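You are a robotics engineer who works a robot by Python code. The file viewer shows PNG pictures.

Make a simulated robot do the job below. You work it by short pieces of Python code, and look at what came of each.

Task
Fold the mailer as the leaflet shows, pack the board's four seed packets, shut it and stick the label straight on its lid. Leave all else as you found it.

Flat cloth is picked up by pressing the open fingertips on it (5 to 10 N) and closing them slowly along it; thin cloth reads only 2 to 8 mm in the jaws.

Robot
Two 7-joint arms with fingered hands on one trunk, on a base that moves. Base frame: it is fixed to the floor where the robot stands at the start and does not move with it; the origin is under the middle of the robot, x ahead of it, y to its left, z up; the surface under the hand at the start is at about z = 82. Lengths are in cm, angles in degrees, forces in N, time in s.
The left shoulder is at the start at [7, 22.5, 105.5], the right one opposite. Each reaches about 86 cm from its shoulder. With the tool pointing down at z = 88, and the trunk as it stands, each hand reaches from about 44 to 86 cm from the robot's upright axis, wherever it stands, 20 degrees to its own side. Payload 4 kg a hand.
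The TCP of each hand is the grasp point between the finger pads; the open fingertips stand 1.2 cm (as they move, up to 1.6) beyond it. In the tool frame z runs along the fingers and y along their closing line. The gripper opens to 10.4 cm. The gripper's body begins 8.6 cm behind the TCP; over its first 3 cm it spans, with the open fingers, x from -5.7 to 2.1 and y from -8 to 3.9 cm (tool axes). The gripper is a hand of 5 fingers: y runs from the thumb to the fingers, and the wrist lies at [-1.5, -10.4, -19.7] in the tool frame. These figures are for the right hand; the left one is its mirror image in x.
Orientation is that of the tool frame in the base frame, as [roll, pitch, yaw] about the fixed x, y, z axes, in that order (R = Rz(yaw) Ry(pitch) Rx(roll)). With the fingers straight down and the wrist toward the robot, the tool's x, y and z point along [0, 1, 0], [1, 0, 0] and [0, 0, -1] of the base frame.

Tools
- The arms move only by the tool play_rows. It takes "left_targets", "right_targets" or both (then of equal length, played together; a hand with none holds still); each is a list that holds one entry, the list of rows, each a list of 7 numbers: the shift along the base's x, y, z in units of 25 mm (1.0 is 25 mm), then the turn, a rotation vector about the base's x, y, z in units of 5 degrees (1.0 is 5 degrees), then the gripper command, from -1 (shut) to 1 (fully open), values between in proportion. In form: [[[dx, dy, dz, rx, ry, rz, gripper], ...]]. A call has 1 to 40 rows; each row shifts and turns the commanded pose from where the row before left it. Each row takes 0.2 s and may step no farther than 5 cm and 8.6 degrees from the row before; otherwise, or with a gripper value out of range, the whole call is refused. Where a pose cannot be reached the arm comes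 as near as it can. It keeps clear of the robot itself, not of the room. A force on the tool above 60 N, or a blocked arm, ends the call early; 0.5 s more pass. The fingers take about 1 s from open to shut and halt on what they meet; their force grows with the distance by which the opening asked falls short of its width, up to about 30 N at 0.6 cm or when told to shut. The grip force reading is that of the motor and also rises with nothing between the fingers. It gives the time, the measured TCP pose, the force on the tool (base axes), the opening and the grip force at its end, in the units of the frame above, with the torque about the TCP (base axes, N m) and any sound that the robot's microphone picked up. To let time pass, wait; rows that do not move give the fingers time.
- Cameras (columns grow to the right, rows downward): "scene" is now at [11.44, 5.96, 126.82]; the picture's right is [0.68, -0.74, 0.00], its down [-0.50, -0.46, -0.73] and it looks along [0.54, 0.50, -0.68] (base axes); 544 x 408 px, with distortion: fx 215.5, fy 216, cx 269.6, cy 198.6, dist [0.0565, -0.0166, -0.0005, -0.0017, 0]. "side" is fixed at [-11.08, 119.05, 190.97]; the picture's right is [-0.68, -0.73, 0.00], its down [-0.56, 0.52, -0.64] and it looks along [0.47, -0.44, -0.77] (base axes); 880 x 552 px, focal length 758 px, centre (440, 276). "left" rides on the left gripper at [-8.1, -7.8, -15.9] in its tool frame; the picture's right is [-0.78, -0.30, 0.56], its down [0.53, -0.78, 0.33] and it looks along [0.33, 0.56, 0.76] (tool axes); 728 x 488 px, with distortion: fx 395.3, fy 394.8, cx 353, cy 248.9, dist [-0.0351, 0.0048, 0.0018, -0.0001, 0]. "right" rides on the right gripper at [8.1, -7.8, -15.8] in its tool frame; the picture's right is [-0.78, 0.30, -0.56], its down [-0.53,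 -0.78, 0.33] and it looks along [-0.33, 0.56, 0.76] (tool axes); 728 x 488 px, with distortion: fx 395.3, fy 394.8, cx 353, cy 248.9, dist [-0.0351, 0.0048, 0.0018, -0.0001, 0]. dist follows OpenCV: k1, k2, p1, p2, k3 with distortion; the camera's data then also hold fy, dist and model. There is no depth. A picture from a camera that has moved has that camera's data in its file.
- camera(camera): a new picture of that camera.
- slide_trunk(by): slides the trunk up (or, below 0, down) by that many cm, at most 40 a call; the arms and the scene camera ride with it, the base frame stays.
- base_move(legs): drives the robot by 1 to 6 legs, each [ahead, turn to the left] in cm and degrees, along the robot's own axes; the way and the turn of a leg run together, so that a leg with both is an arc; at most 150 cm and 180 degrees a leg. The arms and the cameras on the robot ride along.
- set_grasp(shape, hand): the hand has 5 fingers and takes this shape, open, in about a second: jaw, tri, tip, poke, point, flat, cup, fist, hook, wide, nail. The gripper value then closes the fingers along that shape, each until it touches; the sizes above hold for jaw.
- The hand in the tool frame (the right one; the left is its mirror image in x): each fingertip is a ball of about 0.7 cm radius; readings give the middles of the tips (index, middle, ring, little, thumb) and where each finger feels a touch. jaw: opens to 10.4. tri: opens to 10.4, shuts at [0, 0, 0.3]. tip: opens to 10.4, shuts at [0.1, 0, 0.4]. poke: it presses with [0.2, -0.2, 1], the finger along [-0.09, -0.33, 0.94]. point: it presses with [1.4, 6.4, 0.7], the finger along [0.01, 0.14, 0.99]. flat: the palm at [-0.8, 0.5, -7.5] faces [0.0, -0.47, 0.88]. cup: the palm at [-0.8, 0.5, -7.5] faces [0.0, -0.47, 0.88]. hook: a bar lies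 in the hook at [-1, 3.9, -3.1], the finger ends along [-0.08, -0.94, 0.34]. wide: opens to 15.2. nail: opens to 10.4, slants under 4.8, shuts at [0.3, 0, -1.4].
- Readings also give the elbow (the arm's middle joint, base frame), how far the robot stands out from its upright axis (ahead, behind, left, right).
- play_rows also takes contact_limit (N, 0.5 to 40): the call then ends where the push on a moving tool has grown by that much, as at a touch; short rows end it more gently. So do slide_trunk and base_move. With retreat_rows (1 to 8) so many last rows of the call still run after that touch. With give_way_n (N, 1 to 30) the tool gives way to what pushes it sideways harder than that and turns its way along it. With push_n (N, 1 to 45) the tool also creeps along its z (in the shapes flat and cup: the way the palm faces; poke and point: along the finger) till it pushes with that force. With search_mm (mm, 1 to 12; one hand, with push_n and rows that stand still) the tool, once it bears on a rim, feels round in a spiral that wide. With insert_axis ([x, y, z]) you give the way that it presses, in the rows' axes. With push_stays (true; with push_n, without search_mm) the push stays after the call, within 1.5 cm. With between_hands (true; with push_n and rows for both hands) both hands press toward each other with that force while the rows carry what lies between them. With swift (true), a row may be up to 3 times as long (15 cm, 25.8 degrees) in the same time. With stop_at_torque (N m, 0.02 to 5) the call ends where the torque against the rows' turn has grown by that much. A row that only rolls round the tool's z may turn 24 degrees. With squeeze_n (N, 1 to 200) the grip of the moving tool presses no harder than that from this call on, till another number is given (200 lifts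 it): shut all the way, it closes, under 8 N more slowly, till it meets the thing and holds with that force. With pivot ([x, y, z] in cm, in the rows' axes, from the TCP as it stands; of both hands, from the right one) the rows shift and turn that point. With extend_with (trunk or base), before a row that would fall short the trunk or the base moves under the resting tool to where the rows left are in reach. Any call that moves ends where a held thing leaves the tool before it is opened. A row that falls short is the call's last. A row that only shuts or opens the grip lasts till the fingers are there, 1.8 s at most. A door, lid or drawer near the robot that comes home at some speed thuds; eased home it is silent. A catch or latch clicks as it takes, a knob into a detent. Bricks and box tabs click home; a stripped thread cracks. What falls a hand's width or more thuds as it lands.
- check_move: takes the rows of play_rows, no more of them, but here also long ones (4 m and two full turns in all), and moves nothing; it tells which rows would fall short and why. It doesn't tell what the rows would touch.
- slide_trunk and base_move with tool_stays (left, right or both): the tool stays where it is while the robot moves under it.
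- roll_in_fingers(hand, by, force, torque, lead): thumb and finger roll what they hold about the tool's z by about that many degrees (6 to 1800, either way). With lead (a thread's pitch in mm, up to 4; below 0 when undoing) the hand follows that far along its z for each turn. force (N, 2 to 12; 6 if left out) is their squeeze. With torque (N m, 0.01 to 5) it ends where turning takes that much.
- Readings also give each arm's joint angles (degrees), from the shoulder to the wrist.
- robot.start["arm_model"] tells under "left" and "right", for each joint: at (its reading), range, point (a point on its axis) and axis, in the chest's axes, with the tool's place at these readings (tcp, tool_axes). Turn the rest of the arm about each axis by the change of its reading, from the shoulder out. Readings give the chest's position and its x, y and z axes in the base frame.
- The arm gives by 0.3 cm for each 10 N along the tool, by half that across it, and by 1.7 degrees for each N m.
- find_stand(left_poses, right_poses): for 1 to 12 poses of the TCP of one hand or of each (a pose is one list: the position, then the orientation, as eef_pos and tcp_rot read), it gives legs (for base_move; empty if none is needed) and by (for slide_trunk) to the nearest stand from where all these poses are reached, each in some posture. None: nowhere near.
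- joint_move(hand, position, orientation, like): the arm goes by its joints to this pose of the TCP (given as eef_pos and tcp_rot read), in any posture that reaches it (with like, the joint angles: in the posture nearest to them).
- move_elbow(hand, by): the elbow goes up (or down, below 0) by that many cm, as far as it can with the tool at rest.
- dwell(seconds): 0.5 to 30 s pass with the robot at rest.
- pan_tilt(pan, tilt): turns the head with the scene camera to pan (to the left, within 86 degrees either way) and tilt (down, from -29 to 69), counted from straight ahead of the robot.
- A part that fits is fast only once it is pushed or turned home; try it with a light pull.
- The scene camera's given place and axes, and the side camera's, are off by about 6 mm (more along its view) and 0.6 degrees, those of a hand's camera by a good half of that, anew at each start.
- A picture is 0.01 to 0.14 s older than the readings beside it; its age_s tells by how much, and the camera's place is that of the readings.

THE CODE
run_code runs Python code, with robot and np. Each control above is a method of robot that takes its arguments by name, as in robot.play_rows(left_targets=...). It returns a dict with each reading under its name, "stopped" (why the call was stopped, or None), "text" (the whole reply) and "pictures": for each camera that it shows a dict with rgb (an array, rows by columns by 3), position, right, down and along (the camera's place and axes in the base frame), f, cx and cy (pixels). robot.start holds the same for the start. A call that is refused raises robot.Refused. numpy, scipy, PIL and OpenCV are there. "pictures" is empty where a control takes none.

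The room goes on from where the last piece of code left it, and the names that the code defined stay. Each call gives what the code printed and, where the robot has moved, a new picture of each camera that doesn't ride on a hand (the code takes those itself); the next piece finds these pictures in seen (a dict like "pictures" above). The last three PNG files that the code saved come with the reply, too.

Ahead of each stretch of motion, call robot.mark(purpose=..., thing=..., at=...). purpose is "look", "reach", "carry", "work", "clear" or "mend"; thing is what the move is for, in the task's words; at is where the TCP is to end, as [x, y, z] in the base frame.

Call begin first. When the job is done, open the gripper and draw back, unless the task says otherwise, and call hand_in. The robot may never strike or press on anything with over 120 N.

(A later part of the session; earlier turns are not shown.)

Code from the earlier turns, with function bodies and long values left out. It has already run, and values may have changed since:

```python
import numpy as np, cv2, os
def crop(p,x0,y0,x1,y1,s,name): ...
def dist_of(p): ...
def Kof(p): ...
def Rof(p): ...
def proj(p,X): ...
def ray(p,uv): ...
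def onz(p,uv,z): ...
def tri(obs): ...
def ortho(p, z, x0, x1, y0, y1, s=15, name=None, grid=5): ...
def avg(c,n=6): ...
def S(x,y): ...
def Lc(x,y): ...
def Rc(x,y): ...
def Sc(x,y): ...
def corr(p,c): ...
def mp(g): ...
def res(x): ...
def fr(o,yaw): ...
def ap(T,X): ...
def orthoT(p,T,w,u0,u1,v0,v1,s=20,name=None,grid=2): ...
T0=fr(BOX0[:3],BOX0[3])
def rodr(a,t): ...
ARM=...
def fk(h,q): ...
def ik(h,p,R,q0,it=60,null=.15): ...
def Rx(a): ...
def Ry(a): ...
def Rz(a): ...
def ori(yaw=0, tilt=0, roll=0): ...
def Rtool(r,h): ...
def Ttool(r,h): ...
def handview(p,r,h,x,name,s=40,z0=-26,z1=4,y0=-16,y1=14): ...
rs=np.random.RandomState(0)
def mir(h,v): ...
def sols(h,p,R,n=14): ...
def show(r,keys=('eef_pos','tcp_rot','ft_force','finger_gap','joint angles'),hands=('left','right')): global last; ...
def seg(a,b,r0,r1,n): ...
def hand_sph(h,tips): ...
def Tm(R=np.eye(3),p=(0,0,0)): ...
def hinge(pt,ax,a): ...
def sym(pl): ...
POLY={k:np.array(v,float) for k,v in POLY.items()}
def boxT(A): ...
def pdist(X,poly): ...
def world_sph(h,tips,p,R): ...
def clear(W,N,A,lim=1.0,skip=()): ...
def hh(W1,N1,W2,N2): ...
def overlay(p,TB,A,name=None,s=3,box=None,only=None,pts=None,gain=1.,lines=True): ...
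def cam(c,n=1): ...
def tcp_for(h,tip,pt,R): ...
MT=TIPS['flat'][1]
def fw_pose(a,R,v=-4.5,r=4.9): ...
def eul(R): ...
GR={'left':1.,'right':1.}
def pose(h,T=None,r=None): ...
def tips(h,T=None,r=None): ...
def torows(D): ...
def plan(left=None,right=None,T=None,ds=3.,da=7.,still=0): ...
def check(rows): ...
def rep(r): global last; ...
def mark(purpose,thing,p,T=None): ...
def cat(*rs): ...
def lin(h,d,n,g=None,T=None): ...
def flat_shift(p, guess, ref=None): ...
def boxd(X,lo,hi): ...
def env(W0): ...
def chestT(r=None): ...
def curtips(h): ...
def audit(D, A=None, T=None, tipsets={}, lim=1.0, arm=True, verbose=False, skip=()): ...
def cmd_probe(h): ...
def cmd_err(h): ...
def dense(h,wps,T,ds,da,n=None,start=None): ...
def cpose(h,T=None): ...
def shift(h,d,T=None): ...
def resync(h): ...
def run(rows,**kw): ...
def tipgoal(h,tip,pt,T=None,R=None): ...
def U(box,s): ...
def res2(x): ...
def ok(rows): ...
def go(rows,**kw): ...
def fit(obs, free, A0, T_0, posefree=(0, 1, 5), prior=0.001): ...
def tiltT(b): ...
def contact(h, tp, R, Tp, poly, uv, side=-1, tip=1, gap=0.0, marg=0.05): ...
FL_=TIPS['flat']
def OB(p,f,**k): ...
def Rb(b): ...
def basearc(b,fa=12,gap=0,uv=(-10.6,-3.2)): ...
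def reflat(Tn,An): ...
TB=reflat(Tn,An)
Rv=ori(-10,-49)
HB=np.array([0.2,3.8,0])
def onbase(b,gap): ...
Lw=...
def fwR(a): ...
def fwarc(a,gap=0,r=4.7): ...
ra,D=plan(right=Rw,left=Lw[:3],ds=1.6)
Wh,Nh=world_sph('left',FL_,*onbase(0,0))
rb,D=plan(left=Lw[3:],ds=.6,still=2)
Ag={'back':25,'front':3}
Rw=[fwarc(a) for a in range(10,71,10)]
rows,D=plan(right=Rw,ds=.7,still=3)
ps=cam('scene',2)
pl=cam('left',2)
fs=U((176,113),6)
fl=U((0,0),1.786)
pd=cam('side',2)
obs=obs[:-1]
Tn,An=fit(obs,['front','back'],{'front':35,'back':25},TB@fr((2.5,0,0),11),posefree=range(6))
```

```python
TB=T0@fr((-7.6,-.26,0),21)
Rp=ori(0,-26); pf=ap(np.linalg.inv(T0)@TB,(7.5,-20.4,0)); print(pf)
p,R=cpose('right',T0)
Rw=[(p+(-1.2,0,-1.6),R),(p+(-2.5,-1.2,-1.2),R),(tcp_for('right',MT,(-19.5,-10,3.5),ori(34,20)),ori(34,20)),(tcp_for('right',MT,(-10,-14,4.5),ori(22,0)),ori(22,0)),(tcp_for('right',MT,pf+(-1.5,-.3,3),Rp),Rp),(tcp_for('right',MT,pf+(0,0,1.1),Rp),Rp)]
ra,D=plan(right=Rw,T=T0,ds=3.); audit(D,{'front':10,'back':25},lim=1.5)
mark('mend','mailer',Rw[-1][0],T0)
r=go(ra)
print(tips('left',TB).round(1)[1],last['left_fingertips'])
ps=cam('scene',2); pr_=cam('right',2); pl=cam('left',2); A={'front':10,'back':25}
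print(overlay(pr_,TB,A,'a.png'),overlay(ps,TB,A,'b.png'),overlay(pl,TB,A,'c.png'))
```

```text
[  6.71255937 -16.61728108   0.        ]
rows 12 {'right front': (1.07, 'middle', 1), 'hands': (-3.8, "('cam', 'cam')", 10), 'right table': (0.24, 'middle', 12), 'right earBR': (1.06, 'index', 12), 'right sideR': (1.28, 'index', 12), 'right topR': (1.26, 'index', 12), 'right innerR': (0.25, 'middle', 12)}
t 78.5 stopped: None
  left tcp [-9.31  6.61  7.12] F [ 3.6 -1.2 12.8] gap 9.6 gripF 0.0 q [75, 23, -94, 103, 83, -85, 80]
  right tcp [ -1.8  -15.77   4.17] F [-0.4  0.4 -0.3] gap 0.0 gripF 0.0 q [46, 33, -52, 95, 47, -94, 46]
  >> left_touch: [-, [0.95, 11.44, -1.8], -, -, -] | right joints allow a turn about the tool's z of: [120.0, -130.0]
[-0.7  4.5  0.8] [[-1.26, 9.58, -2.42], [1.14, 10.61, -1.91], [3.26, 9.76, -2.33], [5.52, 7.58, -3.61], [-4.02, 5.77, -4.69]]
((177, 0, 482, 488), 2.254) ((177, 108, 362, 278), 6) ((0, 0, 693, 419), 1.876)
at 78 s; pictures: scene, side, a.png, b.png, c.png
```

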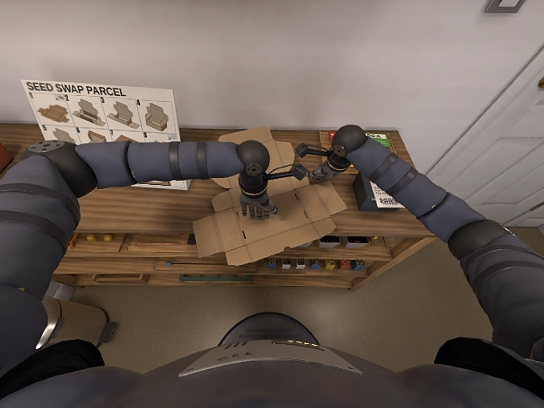

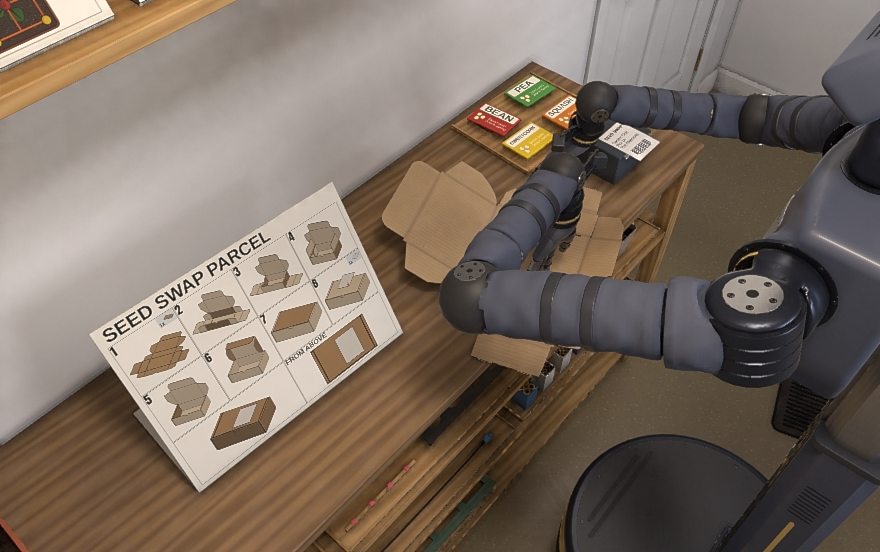

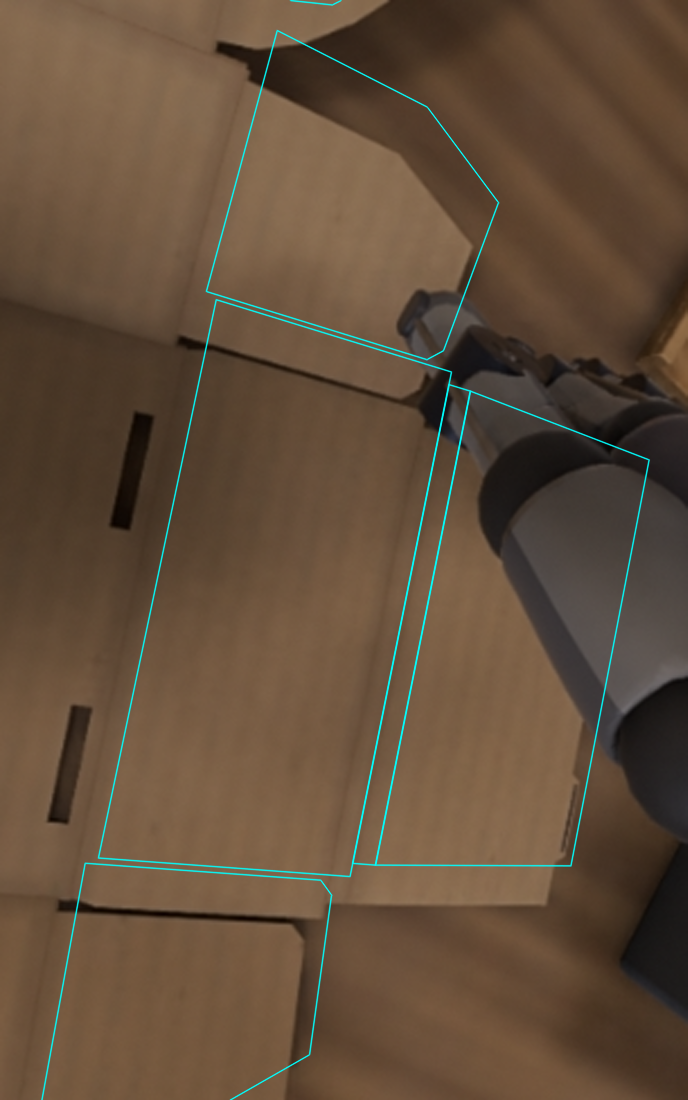

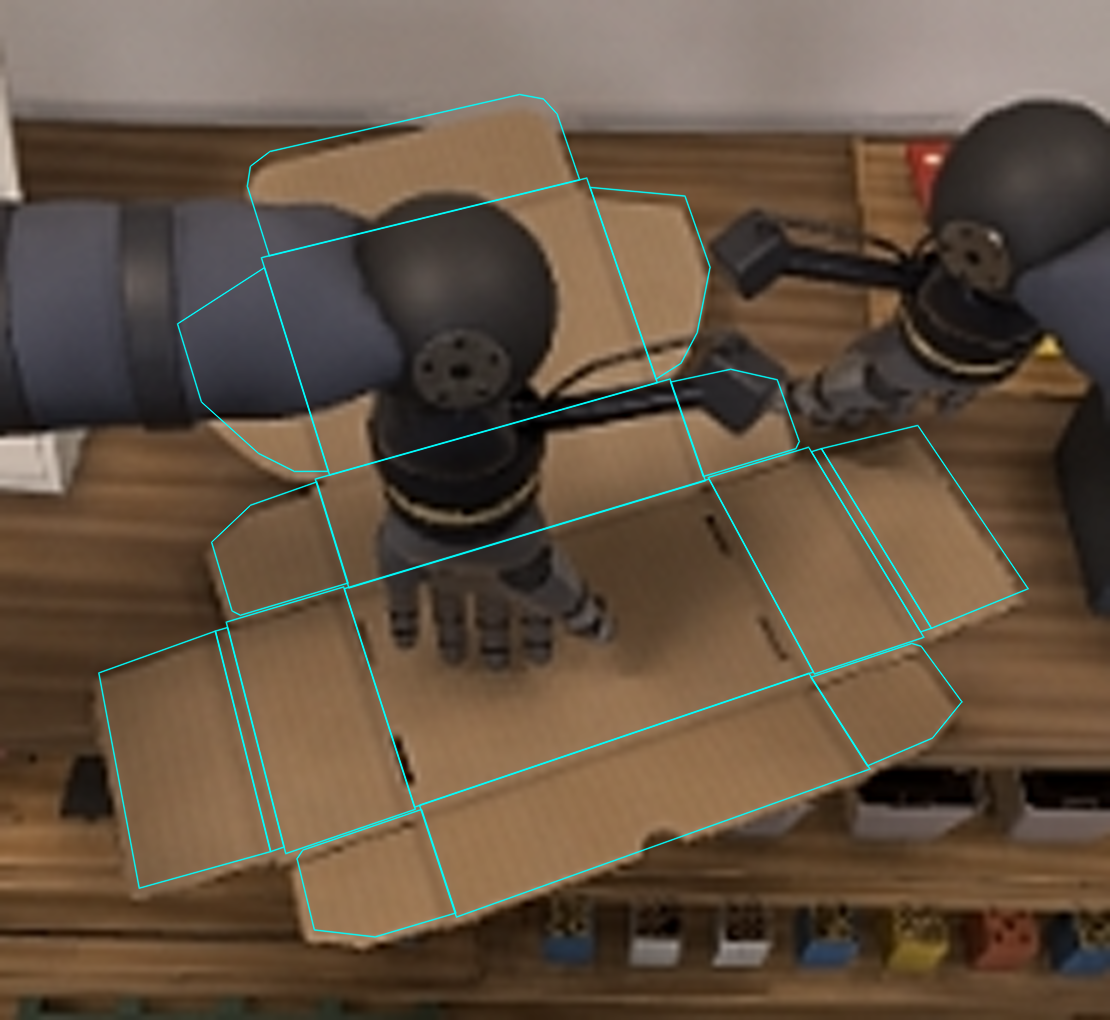

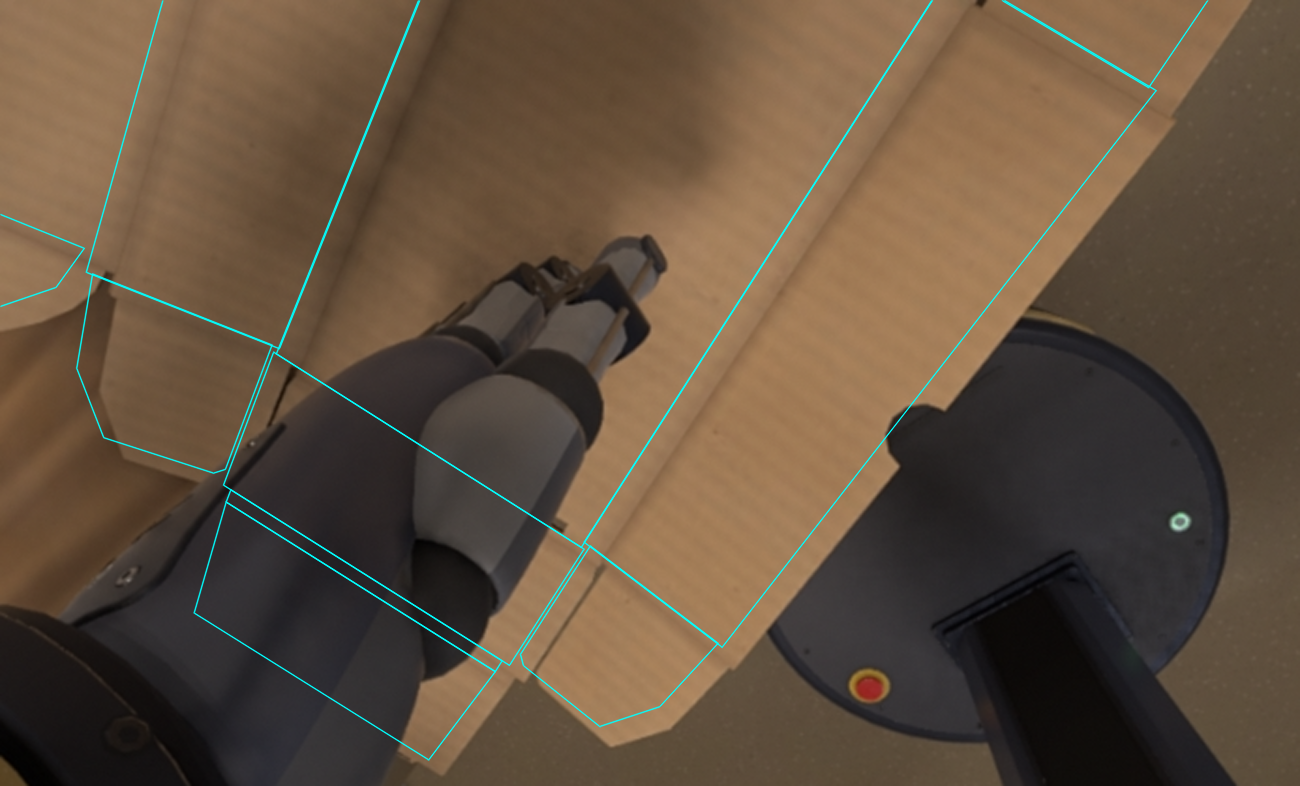

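```python
def audit(D,A=None,T=None,tipsets={},lim=1.0,arm=True,skip=(),quiet=False):
    T=TB if T is None else T; worst={}; Ci=np.linalg.inv(chestT()); n=len(next(iter(D.values()))[0]); q={h:np.array(last[h+'_joint angles']) for h in('left','right')}
    def note(k,d,who,i,l=lim):
        if d<l and(k not in worst or d<worst[k][0]): worst[k]=(round(float(d),2),str(who),i)
    for i in range(n):
        Ws={}
        for h in('left','right'):
            p,R=(D[h][0][i],D[h][1][i]) if h in D else pose(h)
            tp=tipsets.get(h,curtips(h)); tp=tp(D[h][2][i] if h in D else GR[h]) if callable(tp) else tp
            W,N=world_sph(h,tp,p,R)
            if arm:
                q[h],e,pts=ik(h,ap(Ci,p),Ci[:3,:3]@R,q[h],14,.05); note(h+' reach',1-e*3 if e>.2 else 9,np.round(q[h]).tolist(),i)
                pw=ap(chestT(),pts); W=np.vstack([W,seg(pw[5],pw[3],4.2,6,7)]); N=np.r_[N,['forearm']*7]
            Ws[h]=(W,N)
            if h in D or callable(A):
                if h in D:
                    for k,v in env(np.c_[ap(np.linalg.inv(T0),W[:,:3]),W[:,3]]).items(): note(h+' '+k,v.min(),N[v.argmin()],i,max(lim,1.))
                if A is not None:
                    for k,v in clear(np.c_[ap(np.linalg.inv(T),W[:,:3]),W[:,3]],N,A(i/(n-1)) if callable(A) else A,lim,skip).items(): note(h+' '+k,v[0],v[1],i)
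        d=hh(*Ws['left'],*Ws['right']); note('hands',d[0],d[1:],i,3)
    if not quiet: print('rows',n-1,worst)
    bad=[k for k,v in worst.items() if (k=='hands' and v[0]<.8) or (k.split()[-1] in('wall','disp','label','board','leaflet','shelf') and v[0]<.4)]
    return bad,worst
def sgo(pl_,A=None,allow=(),lim=1.0,tipsets={},T=None,**kw):
    rows,D=pl_; bad,w=audit(D,A,T=T,lim=lim,tipsets=tipsets); bad=[b for b in bad if b not in allow]
    if bad: raise RuntimeError('not moved: '+str(bad))
    return go(rows,**kw)
fr_=U((177,0),2.254); fl=U((0,0),1.876)
obs=OB(pr_,fr_,slotRB=(131,470),slotRF=(69,764),cRB=(178,341),cRF=(59,905),innerRF=(547,904),earBR=(473,245),bwR=(250,68))+OB(pl,fl,cLF=(603,564),fwL=(735,669),fwR=(1175,120),earFL=(611,747),notchR=(946,411),notchL=(899,467),earBL=(123,459))
TB,A=fit(obs,['front','back'],{'front':10,'back':25},TB); print((np.linalg.inv(T0)@TB).round(2))
piv=tips('left',T0)[1].copy(); piv[2]=0; print(piv)
Rl=ori(-12,-12)
Lw=[(tcp_for('left',MT,piv+(0,0,.45),ori(-2,-45)),ori(-2,-45)),(tcp_for('left',MT,piv+(-.3,0,.42),Rl),Rl)]
Rw=[(tcp_for('right',MT,pf+(-.7,0,.33),Rp),Rp)]
mark('mend','mailer',Rw[-1][0],T0)
r=sgo(plan(left=Lw,right=Rw,T=T0,still=2),A)
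print(tips('left',T0).round(2)[1],tips('right',T0).round(2)[1],tips('right',TB).round(2)[1])
```

```text
pose [-1.06  0.4   0.    0.    0.   -0.29] {'front': 12.3, 'back': 27.0} res [0.9 2.  1.8 1.5 0.4 0.2 0.8 1.4 1.1 4.4 1.  1.3 1.2 1.1]
[[ 0.94 -0.35  0.   -8.73]
 [ 0.35  0.94  0.   -0.27]
 [ 0.    0.    1.    0.  ]
 [ 0.    0.    0.    1.  ]]
[-9.89792339  3.70026269  0.        ]
rows 6 {'left table': (-0.64, 'middle', 0), 'left base': (-0.76, 'middle', 0), 'right table': (-0.12, 'middle', 6), 'right earBR': (0.76, 'index', 6), 'right innerR': (0.67, 'ring', 6)}
t 80.7 stopped: None
  left tcp [-9.62  9.26  0.81] F [-0.6  0.8  2.9] gap 9.6 gripF 0.1 q [70, 29, -110, 127, 32, -80, 96]
  right tcp [ -1.44 -15.82   3.29] F [-0.9  0.1  0.1] gap 0.0 gripF 0.0 q [44, 33, -52, 97, 46, -93, 47]
  >> left_mean force: [-1.17, 0.27, 3.03] | left_touch: [-, [1.09, 10.79, -1.53], -, -, -] | right_mean force: [-0.28, -0.16, 0.35] | right_touch: [-, [-1.11, 10.9, -1.44], -, -, -] | left joints allow a turn about the tool's z of: [60.0, -90.0] | right joints allow a turn about the tool's z of: [130.0, -130.0]
[-10.24   3.69   0.65] [  5.93 -16.72   0.35] [  7.9  -20.57   0.35]
at 81 s; pictures: scene, side
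```

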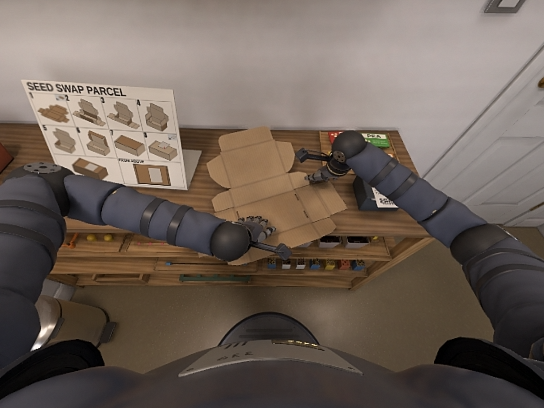

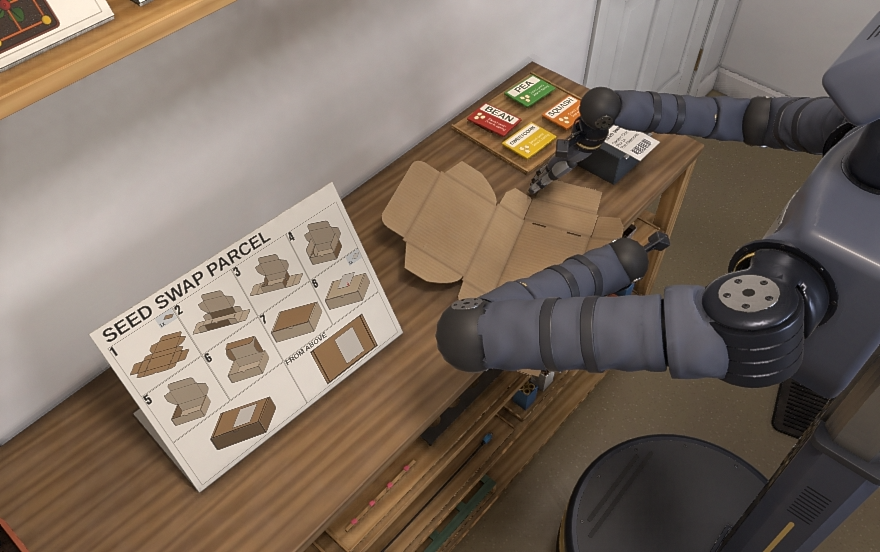

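```python
pv=tips('left',T0)[1][:2]; c0=ap(np.linalg.inv(T0)@TB,(6.72,-20.5,0))[:2]
def rot2(a): a=np.radians(a); return np.array([[np.cos(a),-np.sin(a)],[np.sin(a),np.cos(a)]])
Rw=[(tcp_for('right',MT,(*(pv+rot2(-a)@(c0-pv)),.28),Rp),Rp) for a in np.linspace(0,20.7,6)]
mark('mend','mailer',Rw[-1][0],T0)
r=sgo(plan(right=Rw,T=T0,ds=.8),None)
c=pv+rot2(-20.7)@(ap(np.linalg.inv(T0)@TB,(0,0,0))[:2]-pv); TB=T0@fr((*c,0),0); print(c)
ps=cam('scene',2); pr_=cam('right',2); pd=cam('side',2)
print(overlay(pr_,TB,A,'a.png'),overlay(ps,TB,A,'b.png'),overlay(pd,TB,A,'c.png'))
```

```text
rows 14 {'right table': (-0.25, 'middle', 2)}
t 84.0 stopped: None
  left tcp [-9.45  9.28  0.87] F [-1.1  0.5  1.3] gap 9.6 gripF 0.0 q [70, 29, -110, 127, 32, -80, 96]
  right tcp [-11.75 -16.65   3.31] F [ 0.5 -1.   2.3] gap 0.0 gripF 0.1 q [33, 48, -49, 118, 47, -93, 54]
  >> left_touch: [-, [1.08, 10.84, -1.6], -, -, -] | right_touch: [-, [-1.06, 10.65, -1.5], -, -, -] | right joints allow a turn about the tool's z of: [120.0, -210.0]
[-10.22743992  -0.54507141]
((47, 0, 594, 438), 2.377) ((176, 113, 369, 274), 6) ((390, 119, 665, 383), 4.167)
at 84 s; pictures: scene, side, a.png, b.png, c.png
```

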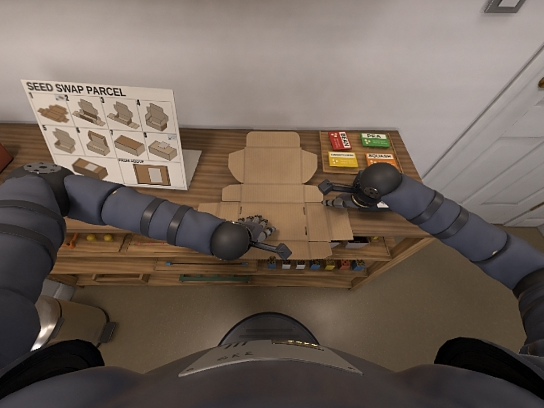

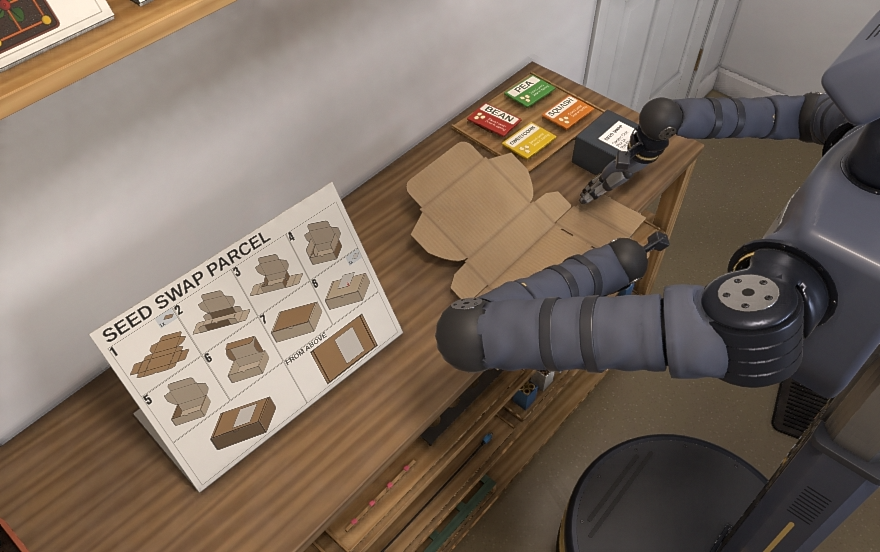

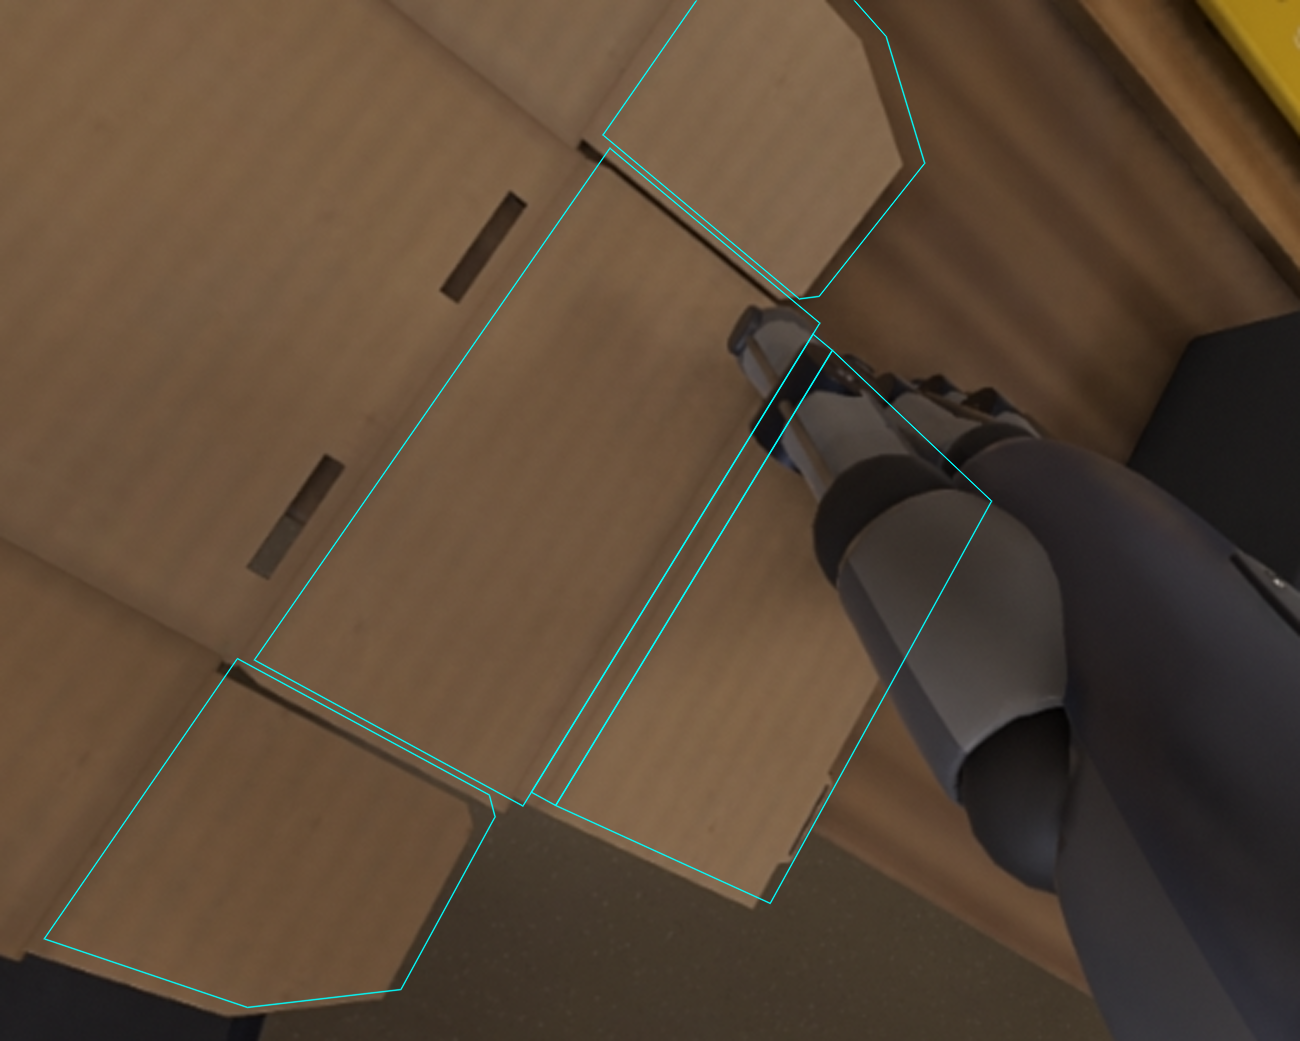

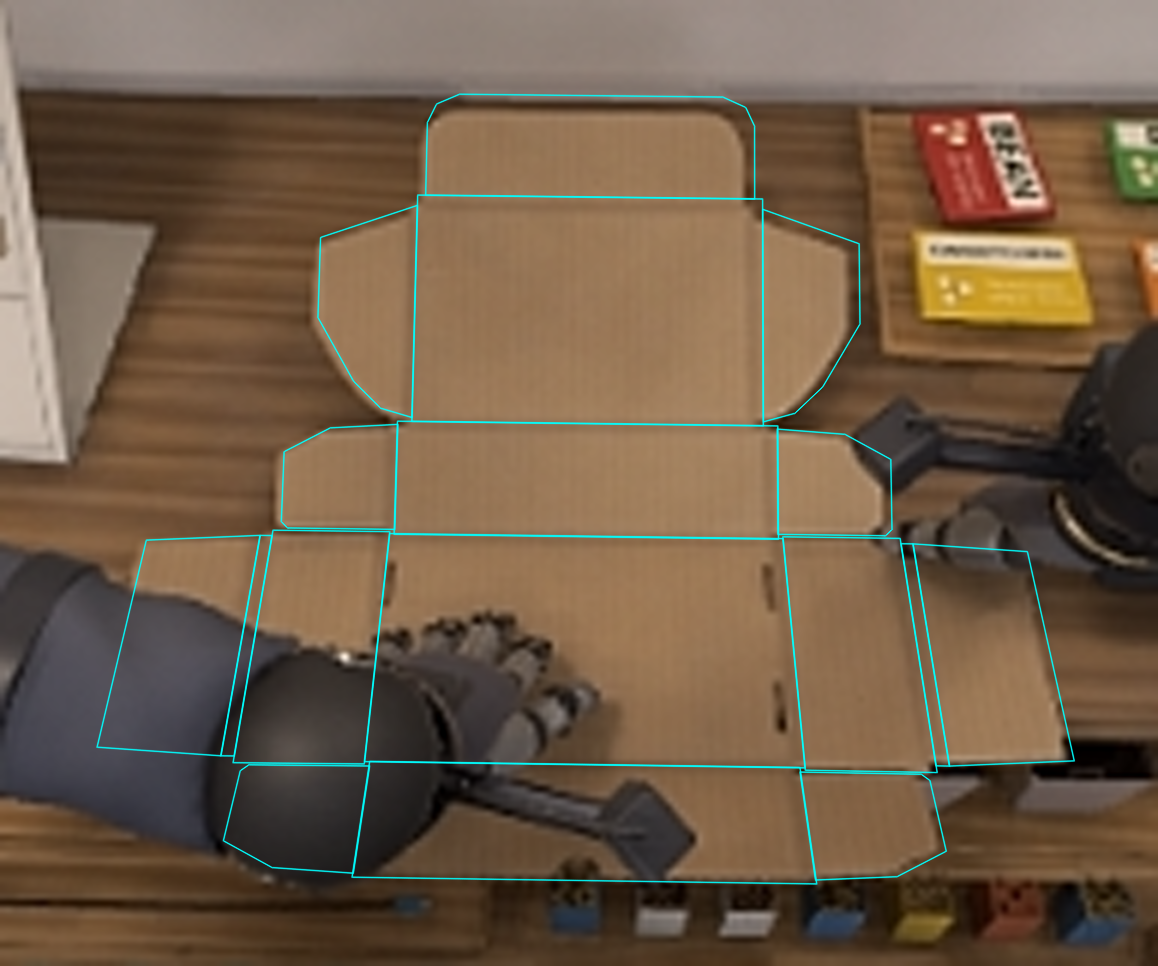

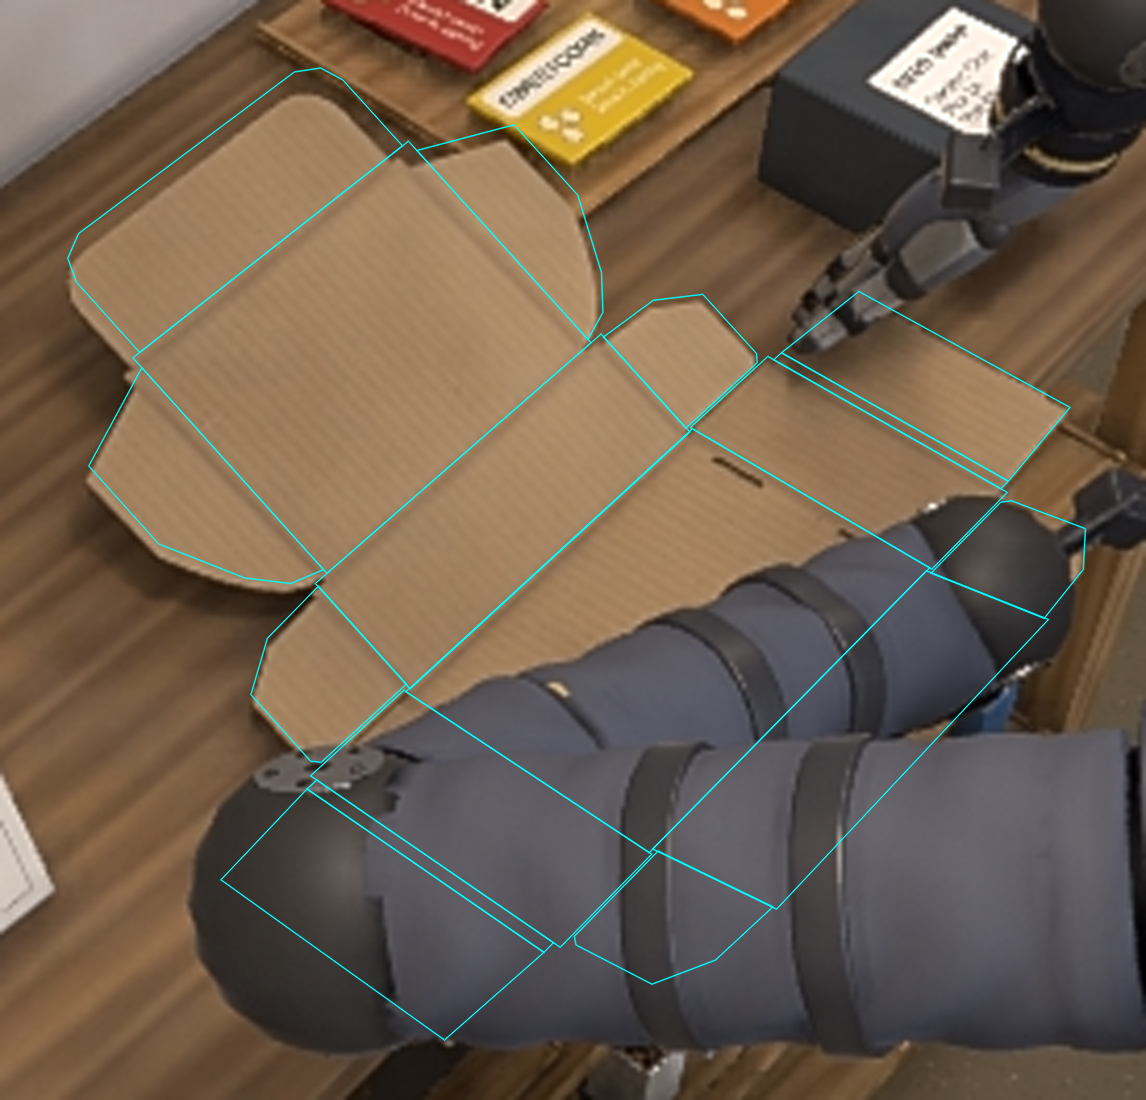

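```python
fr_=U((47,0),2.377); fs=U((176,113),6); fd=U((390,119),4.167)
obs=OB(pr_,fr_,slotRB=(483,247),slotRF=(296,517),cRB=(580,146),cRF=(219,667),innerRF=(753,909),earBR=(902,163),fwR=(21,960),earFR=(385,997))+OB(ps,fs,slotLB=(389,583),dustL=(317,241),dustR=(848,252))+OB(pd,fd,dustL=(86,480),dustR=(505,141),earBL=(252,703))
TB,A=fit(obs,['front','back'],A,TB); print((np.linalg.inv(T0)@TB).round(2))
Rl=ori(-14,6); HB=np.array([-1.0,-.5,0]); pl_=tcp_for('left',MT,HB+(0,0,.6),Rl)
Wh,Nh=world_sph('left',FL_,pl_,Rl); print(ap(Tm(Rl,pl_),mir('left',FL_)).round(1))
for b in(140,145,150,155): print(b,clear(Wh,Nh,{'front':12,'back':b},1.5))
def bkR(b): return ori(np.interp(b,[25,50,80,110,150],[64,74,88,86,70]),np.interp(b,[25,60,110,150],[7,10,10,4]))
def bkarc(b,gap=0,uv=None):
    R=bkR(b); uv=uv or (np.interp(b,[25,90,150],[20.3,20.3,19.5]),np.interp(b,[25,60,100,150],[-12.3,-12.1,-11.8,-11]))
    return (contact('right',FL_,R,boxT({'back':b})['dustR'],POLY['dustR'],uv,gap=gap),R)
Ci=np.linalg.inv(chestT())@TB; q=np.array(last['right_joint angles'])
for b in(25,40,60,80,100,120,135,150):
    p,R=bkarc(b); W,N=world_sph('right',FL_,p,R); q,e,pts=ik('right',ap(Ci,p),Ci[:3,:3]@R,q,60,.08)
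    en=env(np.c_[ap(np.linalg.inv(T0)@TB,W[:,:3]),W[:,3]])
    print(b,ap(Tm(R,p),MT).round(1),clear(W,N,{'back':b,'front':12},.6),hh(W,N,Wh,Nh),{k:round(v.min(),1) for k,v in en.items() if v.min()<3},q.round(),round(e,2))
```

```text
pose [-0.49  0.23  0.    0.    0.    0.44] {'front': 11.2, 'back': 25.4} res [0.6 1.  0.3 1.5 0.8 1.2 1.3 1.4 1.6 1.8 0.5 1.8 2.  1.6]
[[ 1.000e+00 -1.000e-02  0.000e+00 -1.071e+01]
 [ 1.000e-02  1.000e+00  0.000e+00 -3.100e-01]
 [ 0.000e+00  0.000e+00  1.000e+00  0.000e+00]
 [ 0.000e+00  0.000e+00  0.000e+00  1.000e+00]]
[[-2.8 -2.2  0.6]
 [-1.  -0.5  0.6]
 [-1.3  1.9  1. ]
 [-3.2  4.7  1.7]
 [-7.1 -4.2  2.9]]
140 {'base': (-0.12, 'index')}
145 {'base': (-0.12, 'index')}
150 {'base': (-0.12, 'index'), 'lid': (1.26, 'palm'), 'tuck': (-0.03, 'wrist')}
155 {'base': (-0.12, 'index'), 'lid': (-0.36, 'palm'), 'tuck': (-1.24, 'palm')}
25 [ 20.8 -12.3   2. ] {'dustR': (-0.08, 'index')} (19.5, 'thumb', 'middle') {'table': np.float64(1.4), 'disp': np.float64(-0.1), 'label': np.float64(0.6), 'board': np.float64(0.3)} [ 39.  37. -41.  69.  87. -59. -59.] 0.0
40 [ 20.  -12.2   5.2] {'dustR': (-0.07, 'index')} (20.4, 'thumb', 'middle') {'disp': np.float64(2.0)} [ 41.  36. -37.  68.  89. -67. -64.] 0.0
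60 [ 17.  -12.1   9.7] {'dustR': (-0.06, 'index')} (20.5, 'index', 'middle') {} [ 44.  39. -36.  71.  94. -75. -69.] 0.0
80 [ 12.3 -11.9  12.8] {'dustR': (-0.05, 'index')} (19.3, 'index', 'middle') {} [ 46.  43. -39.  76. 100. -81. -72.] 0.0
100 [  7.2 -11.8  13.7] {'dustR': (-0.05, 'index')} (17.0, 'index', 'thumb') {} [ 38.  51. -37.  92. 102. -76. -65.] 0.0
120 [  2.4 -11.5  12.7] {'dustR': (-0.05, 'index')} (13.3, 'index', 'thumb') {} [ 28.  60. -35. 107. 100. -66. -56.] 0.0
135 [ -0.8 -11.2  10.8] {'dustR': (-0.05, 'index')} (10.4, 'index', 'thumb') {} [ 19.  67. -34. 118.  94. -56. -46.] 0.0
150 [ -3.5 -11.    8. ] {'dustR': (-0.05, 'index')} (7.6, 'index', 'thumb') {} [ 14.  73. -39. 126.  84. -45. -34.] 0.0
at 84 s; pictures: none, as the robot has not moved
```

```python
def envmin(W,T=None):
    en=env(np.c_[ap(np.linalg.inv(T0)@(TB if T is None else T),W[:,:3]),W[:,3]]); return {k:float(v.min()) for k,v in en.items()}
def overlap(h,tp,p,R,Tp,poly):
    X=ap(np.linalg.inv(Tp),mir(h,tp)@R.T+p); a=poly; d=np.roll(poly,-1,0)-a; q=X[:,None,:2]-a[None]
    t=np.clip((q*d).sum(-1)/(d*d).sum(-1),0,1); e=np.linalg.norm(q-t[...,None]*d,axis=-1)
    ins=pdist(np.c_[X[:,:2],np.full(5,-.08)],poly)<-.079
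    return np.where(ins,e[:,1:].min(1),-e.min(1))
def reach(h,p,R,q0=None,it=40,T=None):
    Ci=np.linalg.inv(chestT())@(TB if T is None else T); q,e,pts=ik(h,ap(Ci,p),Ci[:3,:3]@R,last[h+'_joint angles'] if q0 is None else q0,it,.08)
    m=ARM[h]['rng']; return q,e,np.minimum(q-m[:,0],m[:,1]-q)
Td=boxT({'back':25.4})['dustR']; out=[]
for i in range(500):
    yw,tl,ro=rs.uniform(40,85),rs.uniform(-2,20),rs.uniform(-25,10); uv=(rs.uniform(20.5,24),rs.uniform(-13,-11))
    R=ori(yw,tl,ro)
    try: p=contact('right',FL_,R,Td,POLY['dustR'],uv)
    except ValueError: continue
    ov=overlap('right',FL_,p,R,Td,POLY['dustR'])
    if ov[0]<1.2: continue
    sc=9
    for off in(0,3.6):
        W,N=world_sph('right',FL_,p+np.array([0,-off,-.3]),R); e=envmin(W); sc=min(sc,min(e['disp'],e['label'],e['board']+.8,e['table']+1))
    out.append((sc,round(yw),round(tl),round(ro),np.round(uv,1),ov.round(1),ap(Tm(R,p),MT).round(1),p,R))
out.sort(key=lambda o:-o[0])
for o in out[:10]: print(round(o[0],1),*o[1:7],reach('right',o[7],o[8])[0].round())
```

```text
1.9 84 7 -1 [ 24.  -11.5] [ 2.3  0.7 -1.7 -4.5 -0.8] [ 23.9 -11.5   3.9] [ 63.  17. -39.  18.  88. -79. -99.]
1.4 83 0 -3 [ 24. -11.] [ 2.4  0.8 -1.5 -4.5 -0.1] [ 24.7 -11.    2.4] [ 62.  18. -44.  25.  85. -76. -92.]
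1.4 85 16 -3 [ 23.7 -11.4] [ 2.6  1.  -1.3 -4.1 -1.1] [ 23.3 -11.4   4.6] [  62.   17.  -33.   12.   92.  -81. -109.]
1.3 84 0 5 [ 22.5 -12.3] [ 1.8  1.8 -0.5 -3.4 -1.4] [ 22.6 -12.3   3.2] [ 67.  15. -43.  13.  83. -84. -95.]
1.2 83 1 3 [ 22.6 -11.9] [ 2.2  1.9 -0.4 -3.3 -1. ] [ 22.8 -11.9   3.1] [ 63.  19. -44.  24.  86. -81. -90.]
1.2 83 4 -8 [ 23.3 -11.4] [ 2.8  1.3 -1.1 -3.9 -0.5] [ 23.7 -11.4   2.8] [ 55.  26. -44.  42.  89. -70. -90.]
0.9 79 4 -2 [ 23.4 -11.8] [ 2.5  1.2 -1.2 -3.9 -0.5] [ 24.  -11.8   2.4] [ 56.  24. -43.  36.  88. -73. -85.]
0.8 79 9 -9 [ 23.9 -11.4] [ 2.6  0.8 -1.6 -4.2 -0.3] [ 24.1 -11.4   3.3] [ 51.  26. -40.  43.  92. -68. -91.]
0.7 85 1 8 [ 21.4 -12.1] [ 2.   3.   0.7 -2.3 -1.4] [ 21.6 -12.1   2.7] [ 69.  13. -40.   7.  81. -85. -97.]
0.7 79 0 -8 [ 23.  -11.5] [ 2.7  1.6 -0.8 -3.6 -0.3] [ 23.7 -11.5   2.2] [ 53.  29. -47.  50.  85. -67. -79.]
at 84 s; pictures: none, as the robot has not moved
```

```python
def contactU(h,tp,R,A,names,uv,side=-1,tip=1,gap=0.):
    B=boxT(A); ps_=[]
    n=B[names[0]][:3,2]*side
    p=tcp_for(h,tp[tip],ap(B[names[0]],(*uv,side*.86)),R); S_,N=hand_sph(h,tp); S_=S_.copy(); S_[:,3]-=.05; f0=0 if side>0 else .16
    def dmin(p):
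        best=(99,'','')
        for k in names:
            X=ap(np.linalg.inv(B[k]),S_[:,:3]@R.T+p); e=pdist(np.c_[X[:,:2],np.full(len(X),-.08)],POLY[k])+.08; m=e<S_[:,3]+.05
            if m.any():
                d=X[m,2]*side-f0-np.sqrt(np.maximum(S_[m,3]**2-e[m]**2,0)); i=d.argmin()
                if d[i]<best[0]: best=(d[i],k,N[m][i],X[m][i,:2].round(1))
        return best
    for i in range(10):
        b=dmin(p); p=p-n*(b[0]-gap)
        if abs(b[0]-gap)<.01: break
    return p,b[1:]
BK=np.array([ # back angle, lid bend, yaw, tilt, roll, u, v
[25.4,0,66,10,0,28.5,-6.8],[40,4,70,12,0,28.5,-6.8],[55,5,76,12,0,28.5,-6.8],[70,5,84,10,0,27,-7.4],[85,5,90,8,0,24,-9.5],[100,4,92,6,0,21,-10.5],[115,3,90,4,0,19.5,-10],[130,3,84,2,0,18.5,-9],[145,3,78,0,0,18,-8],[156,0,74,0,0,17.5,-7.5]])
def bk(b,gap=0):
    x=[np.interp(b,BK[:,0],BK[:,k]) for k in range(7)]; R=ori(*x[2:5]); A_={'back':b,'lid':x[1],'front':11}
    p,c=contactU('right',FL_,R,A_,['tuck'] if b<=62 else ['lid','tuck','dustR'],x[5:7],gap=gap); return p,R,A_,c
q=None
for b in (25.4,33,40,48,55,62,64,70,78,85,92,100,115,130,145,156):
    p,R,A_,c=bk(b); W,N=world_sph('right',FL_,p,R); q,e,mg=reach('right',p,R,q)
    print(b,ap(Tm(R,p),MT).round(1),c,clear(W,N,A_,.8),hh(W,N,Wh,Nh)[0],{k:round(v,1) for k,v in envmin(W).items() if v<3},q.round(),round(e,2))
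```

```text
25.4 [28.  -6.8  5.8] ('tuck', np.str_('index'), array([26. , -9.6])) {'lid': (-0.37, 'index'), 'tuck': (-0.06, 'index'), 'dustR': (-0.2, 'index')} 23.7 {} [ 53.  23. -42.  47.  87. -63. -67.] 0.0
33 [27.  -6.8  9. ] ('tuck', np.str_('index'), array([26.6, -9.8])) {'lid': (-0.05, 'index'), 'tuck': (-0.06, 'index'), 'dustR': (0.39, 'thumb')} 24.0 {} [ 52.  25. -39.  53.  86. -67. -64.] 0.0
40 [25.5 -6.8 11.9] ('tuck', np.str_('index'), array([27.1, -9.9])) {'lid': (0.39, 'index'), 'tuck': (-0.07, 'index')} 24.2 {} [ 52.  27. -37.  59.  87. -70. -62.] 0.0
48 [23.5 -6.8 14.5] ('tuck', np.str_('index'), array([27.6, -9.5])) {'tuck': (-0.05, 'index')} 24.5 {} [ 52.  30. -38.  64.  89. -73. -60.] 0.0
55 [21.4 -6.8 16.6] ('tuck', np.str_('index'), array([28.1, -9.7])) {'tuck': (-0.06, 'index')} 24.7 {} [ 53.  33. -39.  69.  92. -75. -59.] 0.0
62 [18.7 -7.1 17.7] ('tuck', np.str_('index'), array([27.6, -9.6])) {'tuck': (-0.05, 'index')} 24.0 {} [ 53.  36. -40.  73.  95. -77. -59.] 0.0
64 [17.9 -7.2 18. ] ('tuck', np.str_('index'), array([27.5, -9.7])) {'lid': (0.71, 'index'), 'tuck': (-0.06, 'index')} 23.7 {} [ 54.  37. -42.  74.  96. -78. -59.] 0.0
70 [15.6 -7.4 18.6] ('tuck', np.str_('index'), array([27. , -9.5])) {'lid': (0.34, 'index'), 'tuck': (-0.05, 'index')} 22.8 {} [ 54.  40. -43.  78.  99. -79. -59.] 0.0
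78 [12.4 -8.5 18.1] ('dustR', np.str_('index'), array([ 25.4, -10.2])) {'lid': (0.02, 'index'), 'tuck': (0.47, 'index'), 'dustR': (-0.05, 'index')} 21.2 {} [ 53.  44. -44.  82. 101. -80. -61.] 0.0
85 [10.1 -9.5 17.2] ('dustR', np.str_('index'), array([ 24.7, -11.8])) {'lid': (0.54, 'index'), 'dustR': (-0.05, 'index')} 20.0 {} [ 51.  46. -45.  85. 103. -81. -63.] 0.0
92 [  8.2 -10.   16.1] ('dustR', np.str_('index'), array([ 22.8, -11.3])) {'dustR': (-0.05, 'index')} 18.5 {} [ 49.  49. -45.  89. 103. -80. -63.] 0.0
100 [  6.3 -10.5  14.6] ('dustR', np.str_('index'), array([ 21.5, -11.9])) {'dustR': (-0.05, 'index')} 16.6 {} [ 47.  51. -46.  92. 103. -78. -64.] 0.0
115 [  4.2 -10.   13.1] ('dustR', np.str_('thumb'), array([ 24.1, -15. ])) {'dustR': (-0.08, 'thumb')} 14.1 {} [ 44.  55. -46.  99. 101. -74. -59.] 0.0
130 [ 1.  -9.  10.8] ('dustR', np.str_('thumb'), array([ 24.2, -13.3])) {'lid': (0.63, 'index'), 'dustR': (-0.05, 'thumb')} 10.1 {} [ 37.  60. -47. 111.  94. -65. -48.] 0.0
145 [-1.8 -8.   7.8] ('lid', np.str_('index'), array([20. , -8.8])) {'lid': (-0.05, 'index'), 'dustR': (0.33, 'thumb')} 6.1 {} [ 31.  63. -50. 120.  84. -57. -36.] 0.0
156 [-2.6 -7.5  5.8] ('lid', np.str_('index'), array([19.7, -8.2])) {'lid': (-0.05, 'index'), 'dustR': (0.71, 'index')} 4.0 {} [ 27.  64. -51. 122.  77. -53. -30.] 0.0
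at 84 s; pictures: none, as the robot has not moved
```

```python
BK[:3]=[[25.4,0,74,13,0,30,-7.3],[40,4,76,13,0,29.5,-7.2],[55,5,79,12,0,28.7,-7]]
for b in (25.4,33,40,48,55):
    p,R,A_,c=bk(b); W,N=world_sph('right',FL_,p,R); q,e,mg=reach('right',p,R)
    print(b,ap(Tm(R,p),MT).round(1),c,clear(W,N,A_,.9),{k:round(v,1) for k,v in envmin(W).items() if v<4},q.round(),round(e,2))
p0,R0,_,_=bk(25.4,gap=.7)
t0=ap(Tm(R0,p0),MT)
Rw=[(tcp_for('right',MT,(8,-20.5,4),Rp),Rp),(tcp_for('right',MT,(18,-19,11.5),ori(45,-3)),ori(45,-3)),(tcp_for('right',MT,(28.5,-13.5,11),ori(72,11)),ori(72,11)),(p0+(-.3,-4.3,.4),R0),(p0,R0)]
Lw=[shift('left',(0,-.3,1.0)),(tcp_for('left',MT,HB+(0,.3,1.3),Rl),Rl),(tcp_for('left',MT,HB+(0,0,-.05),Rl),Rl)]
PL=plan(left=Lw,right=Rw,ds=2.5,still=2); audit(PL[1],A,lim=1.2); print(ok(PL[0]))
```

```text
25.4 [28.9 -7.3  7.4] ('tuck', np.str_('index'), array([27.8, -9.6])) {'tuck': (-0.05, 'index'), 'dustR': (0.57, 'thumb')} {} [ 65.  13. -34.  15.  89. -73. -92.] 0.0
33 [27.4 -7.2 10.5] ('tuck', np.str_('index'), array([27.9, -9.6])) {'tuck': (-0.05, 'index')} {} [ 60.  20. -38.  36.  91. -74. -80.] 0.0
40 [25.7 -7.2 13.1] ('tuck', np.str_('index'), array([28.1, -9.6])) {'tuck': (-0.05, 'index')} {} [ 58.  25. -40.  48.  93. -75. -73.] 0.0
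48 [23.4 -7.1 15.3] ('tuck', np.str_('index'), array([28.1, -9.5])) {'tuck': (-0.05, 'index')} {} [ 57.  29. -41.  57.  94. -76. -67.] 0.0
55 [21.2 -7.  16.9] ('tuck', np.str_('index'), array([28.1, -9.5])) {'tuck': (-0.05, 'index')} {} [ 56.  33. -42.  65.  96. -77. -63.] 0.0
rows 19 {'left table': (-0.24, 'middle', 19), 'left base': (-0.4, 'middle', 19), 'right table': (-0.25, 'middle', 0), 'right sideR': (1.09, 'index', 0), 'right topR': (0.64, 'index', 0), 'right innerR': (0.2, 'middle', 0), 'right reach': (-0.57, '[69.0, 12.0, -37.0, 4.0, 93.0, -74.0, -100.0]', 18), 'right dustR': (-0.11, 'thumb', 19), 'left front': (0.96, 'thumb', 19), 'right lid': (0.74, 'thumb', 19), 'right tuck': (0.25, 'index', 19)}
CHECK right hand would fall short: row 17 (row 17: the arm is stretched; short by 0.5 cm and 0.0 degrees; the last pose is in reach with the trunk moved by -5.0 cm; with extend_with the robot looks for a place from which the rows are in reach)
False
at 84 s; pictures: scene, side
```

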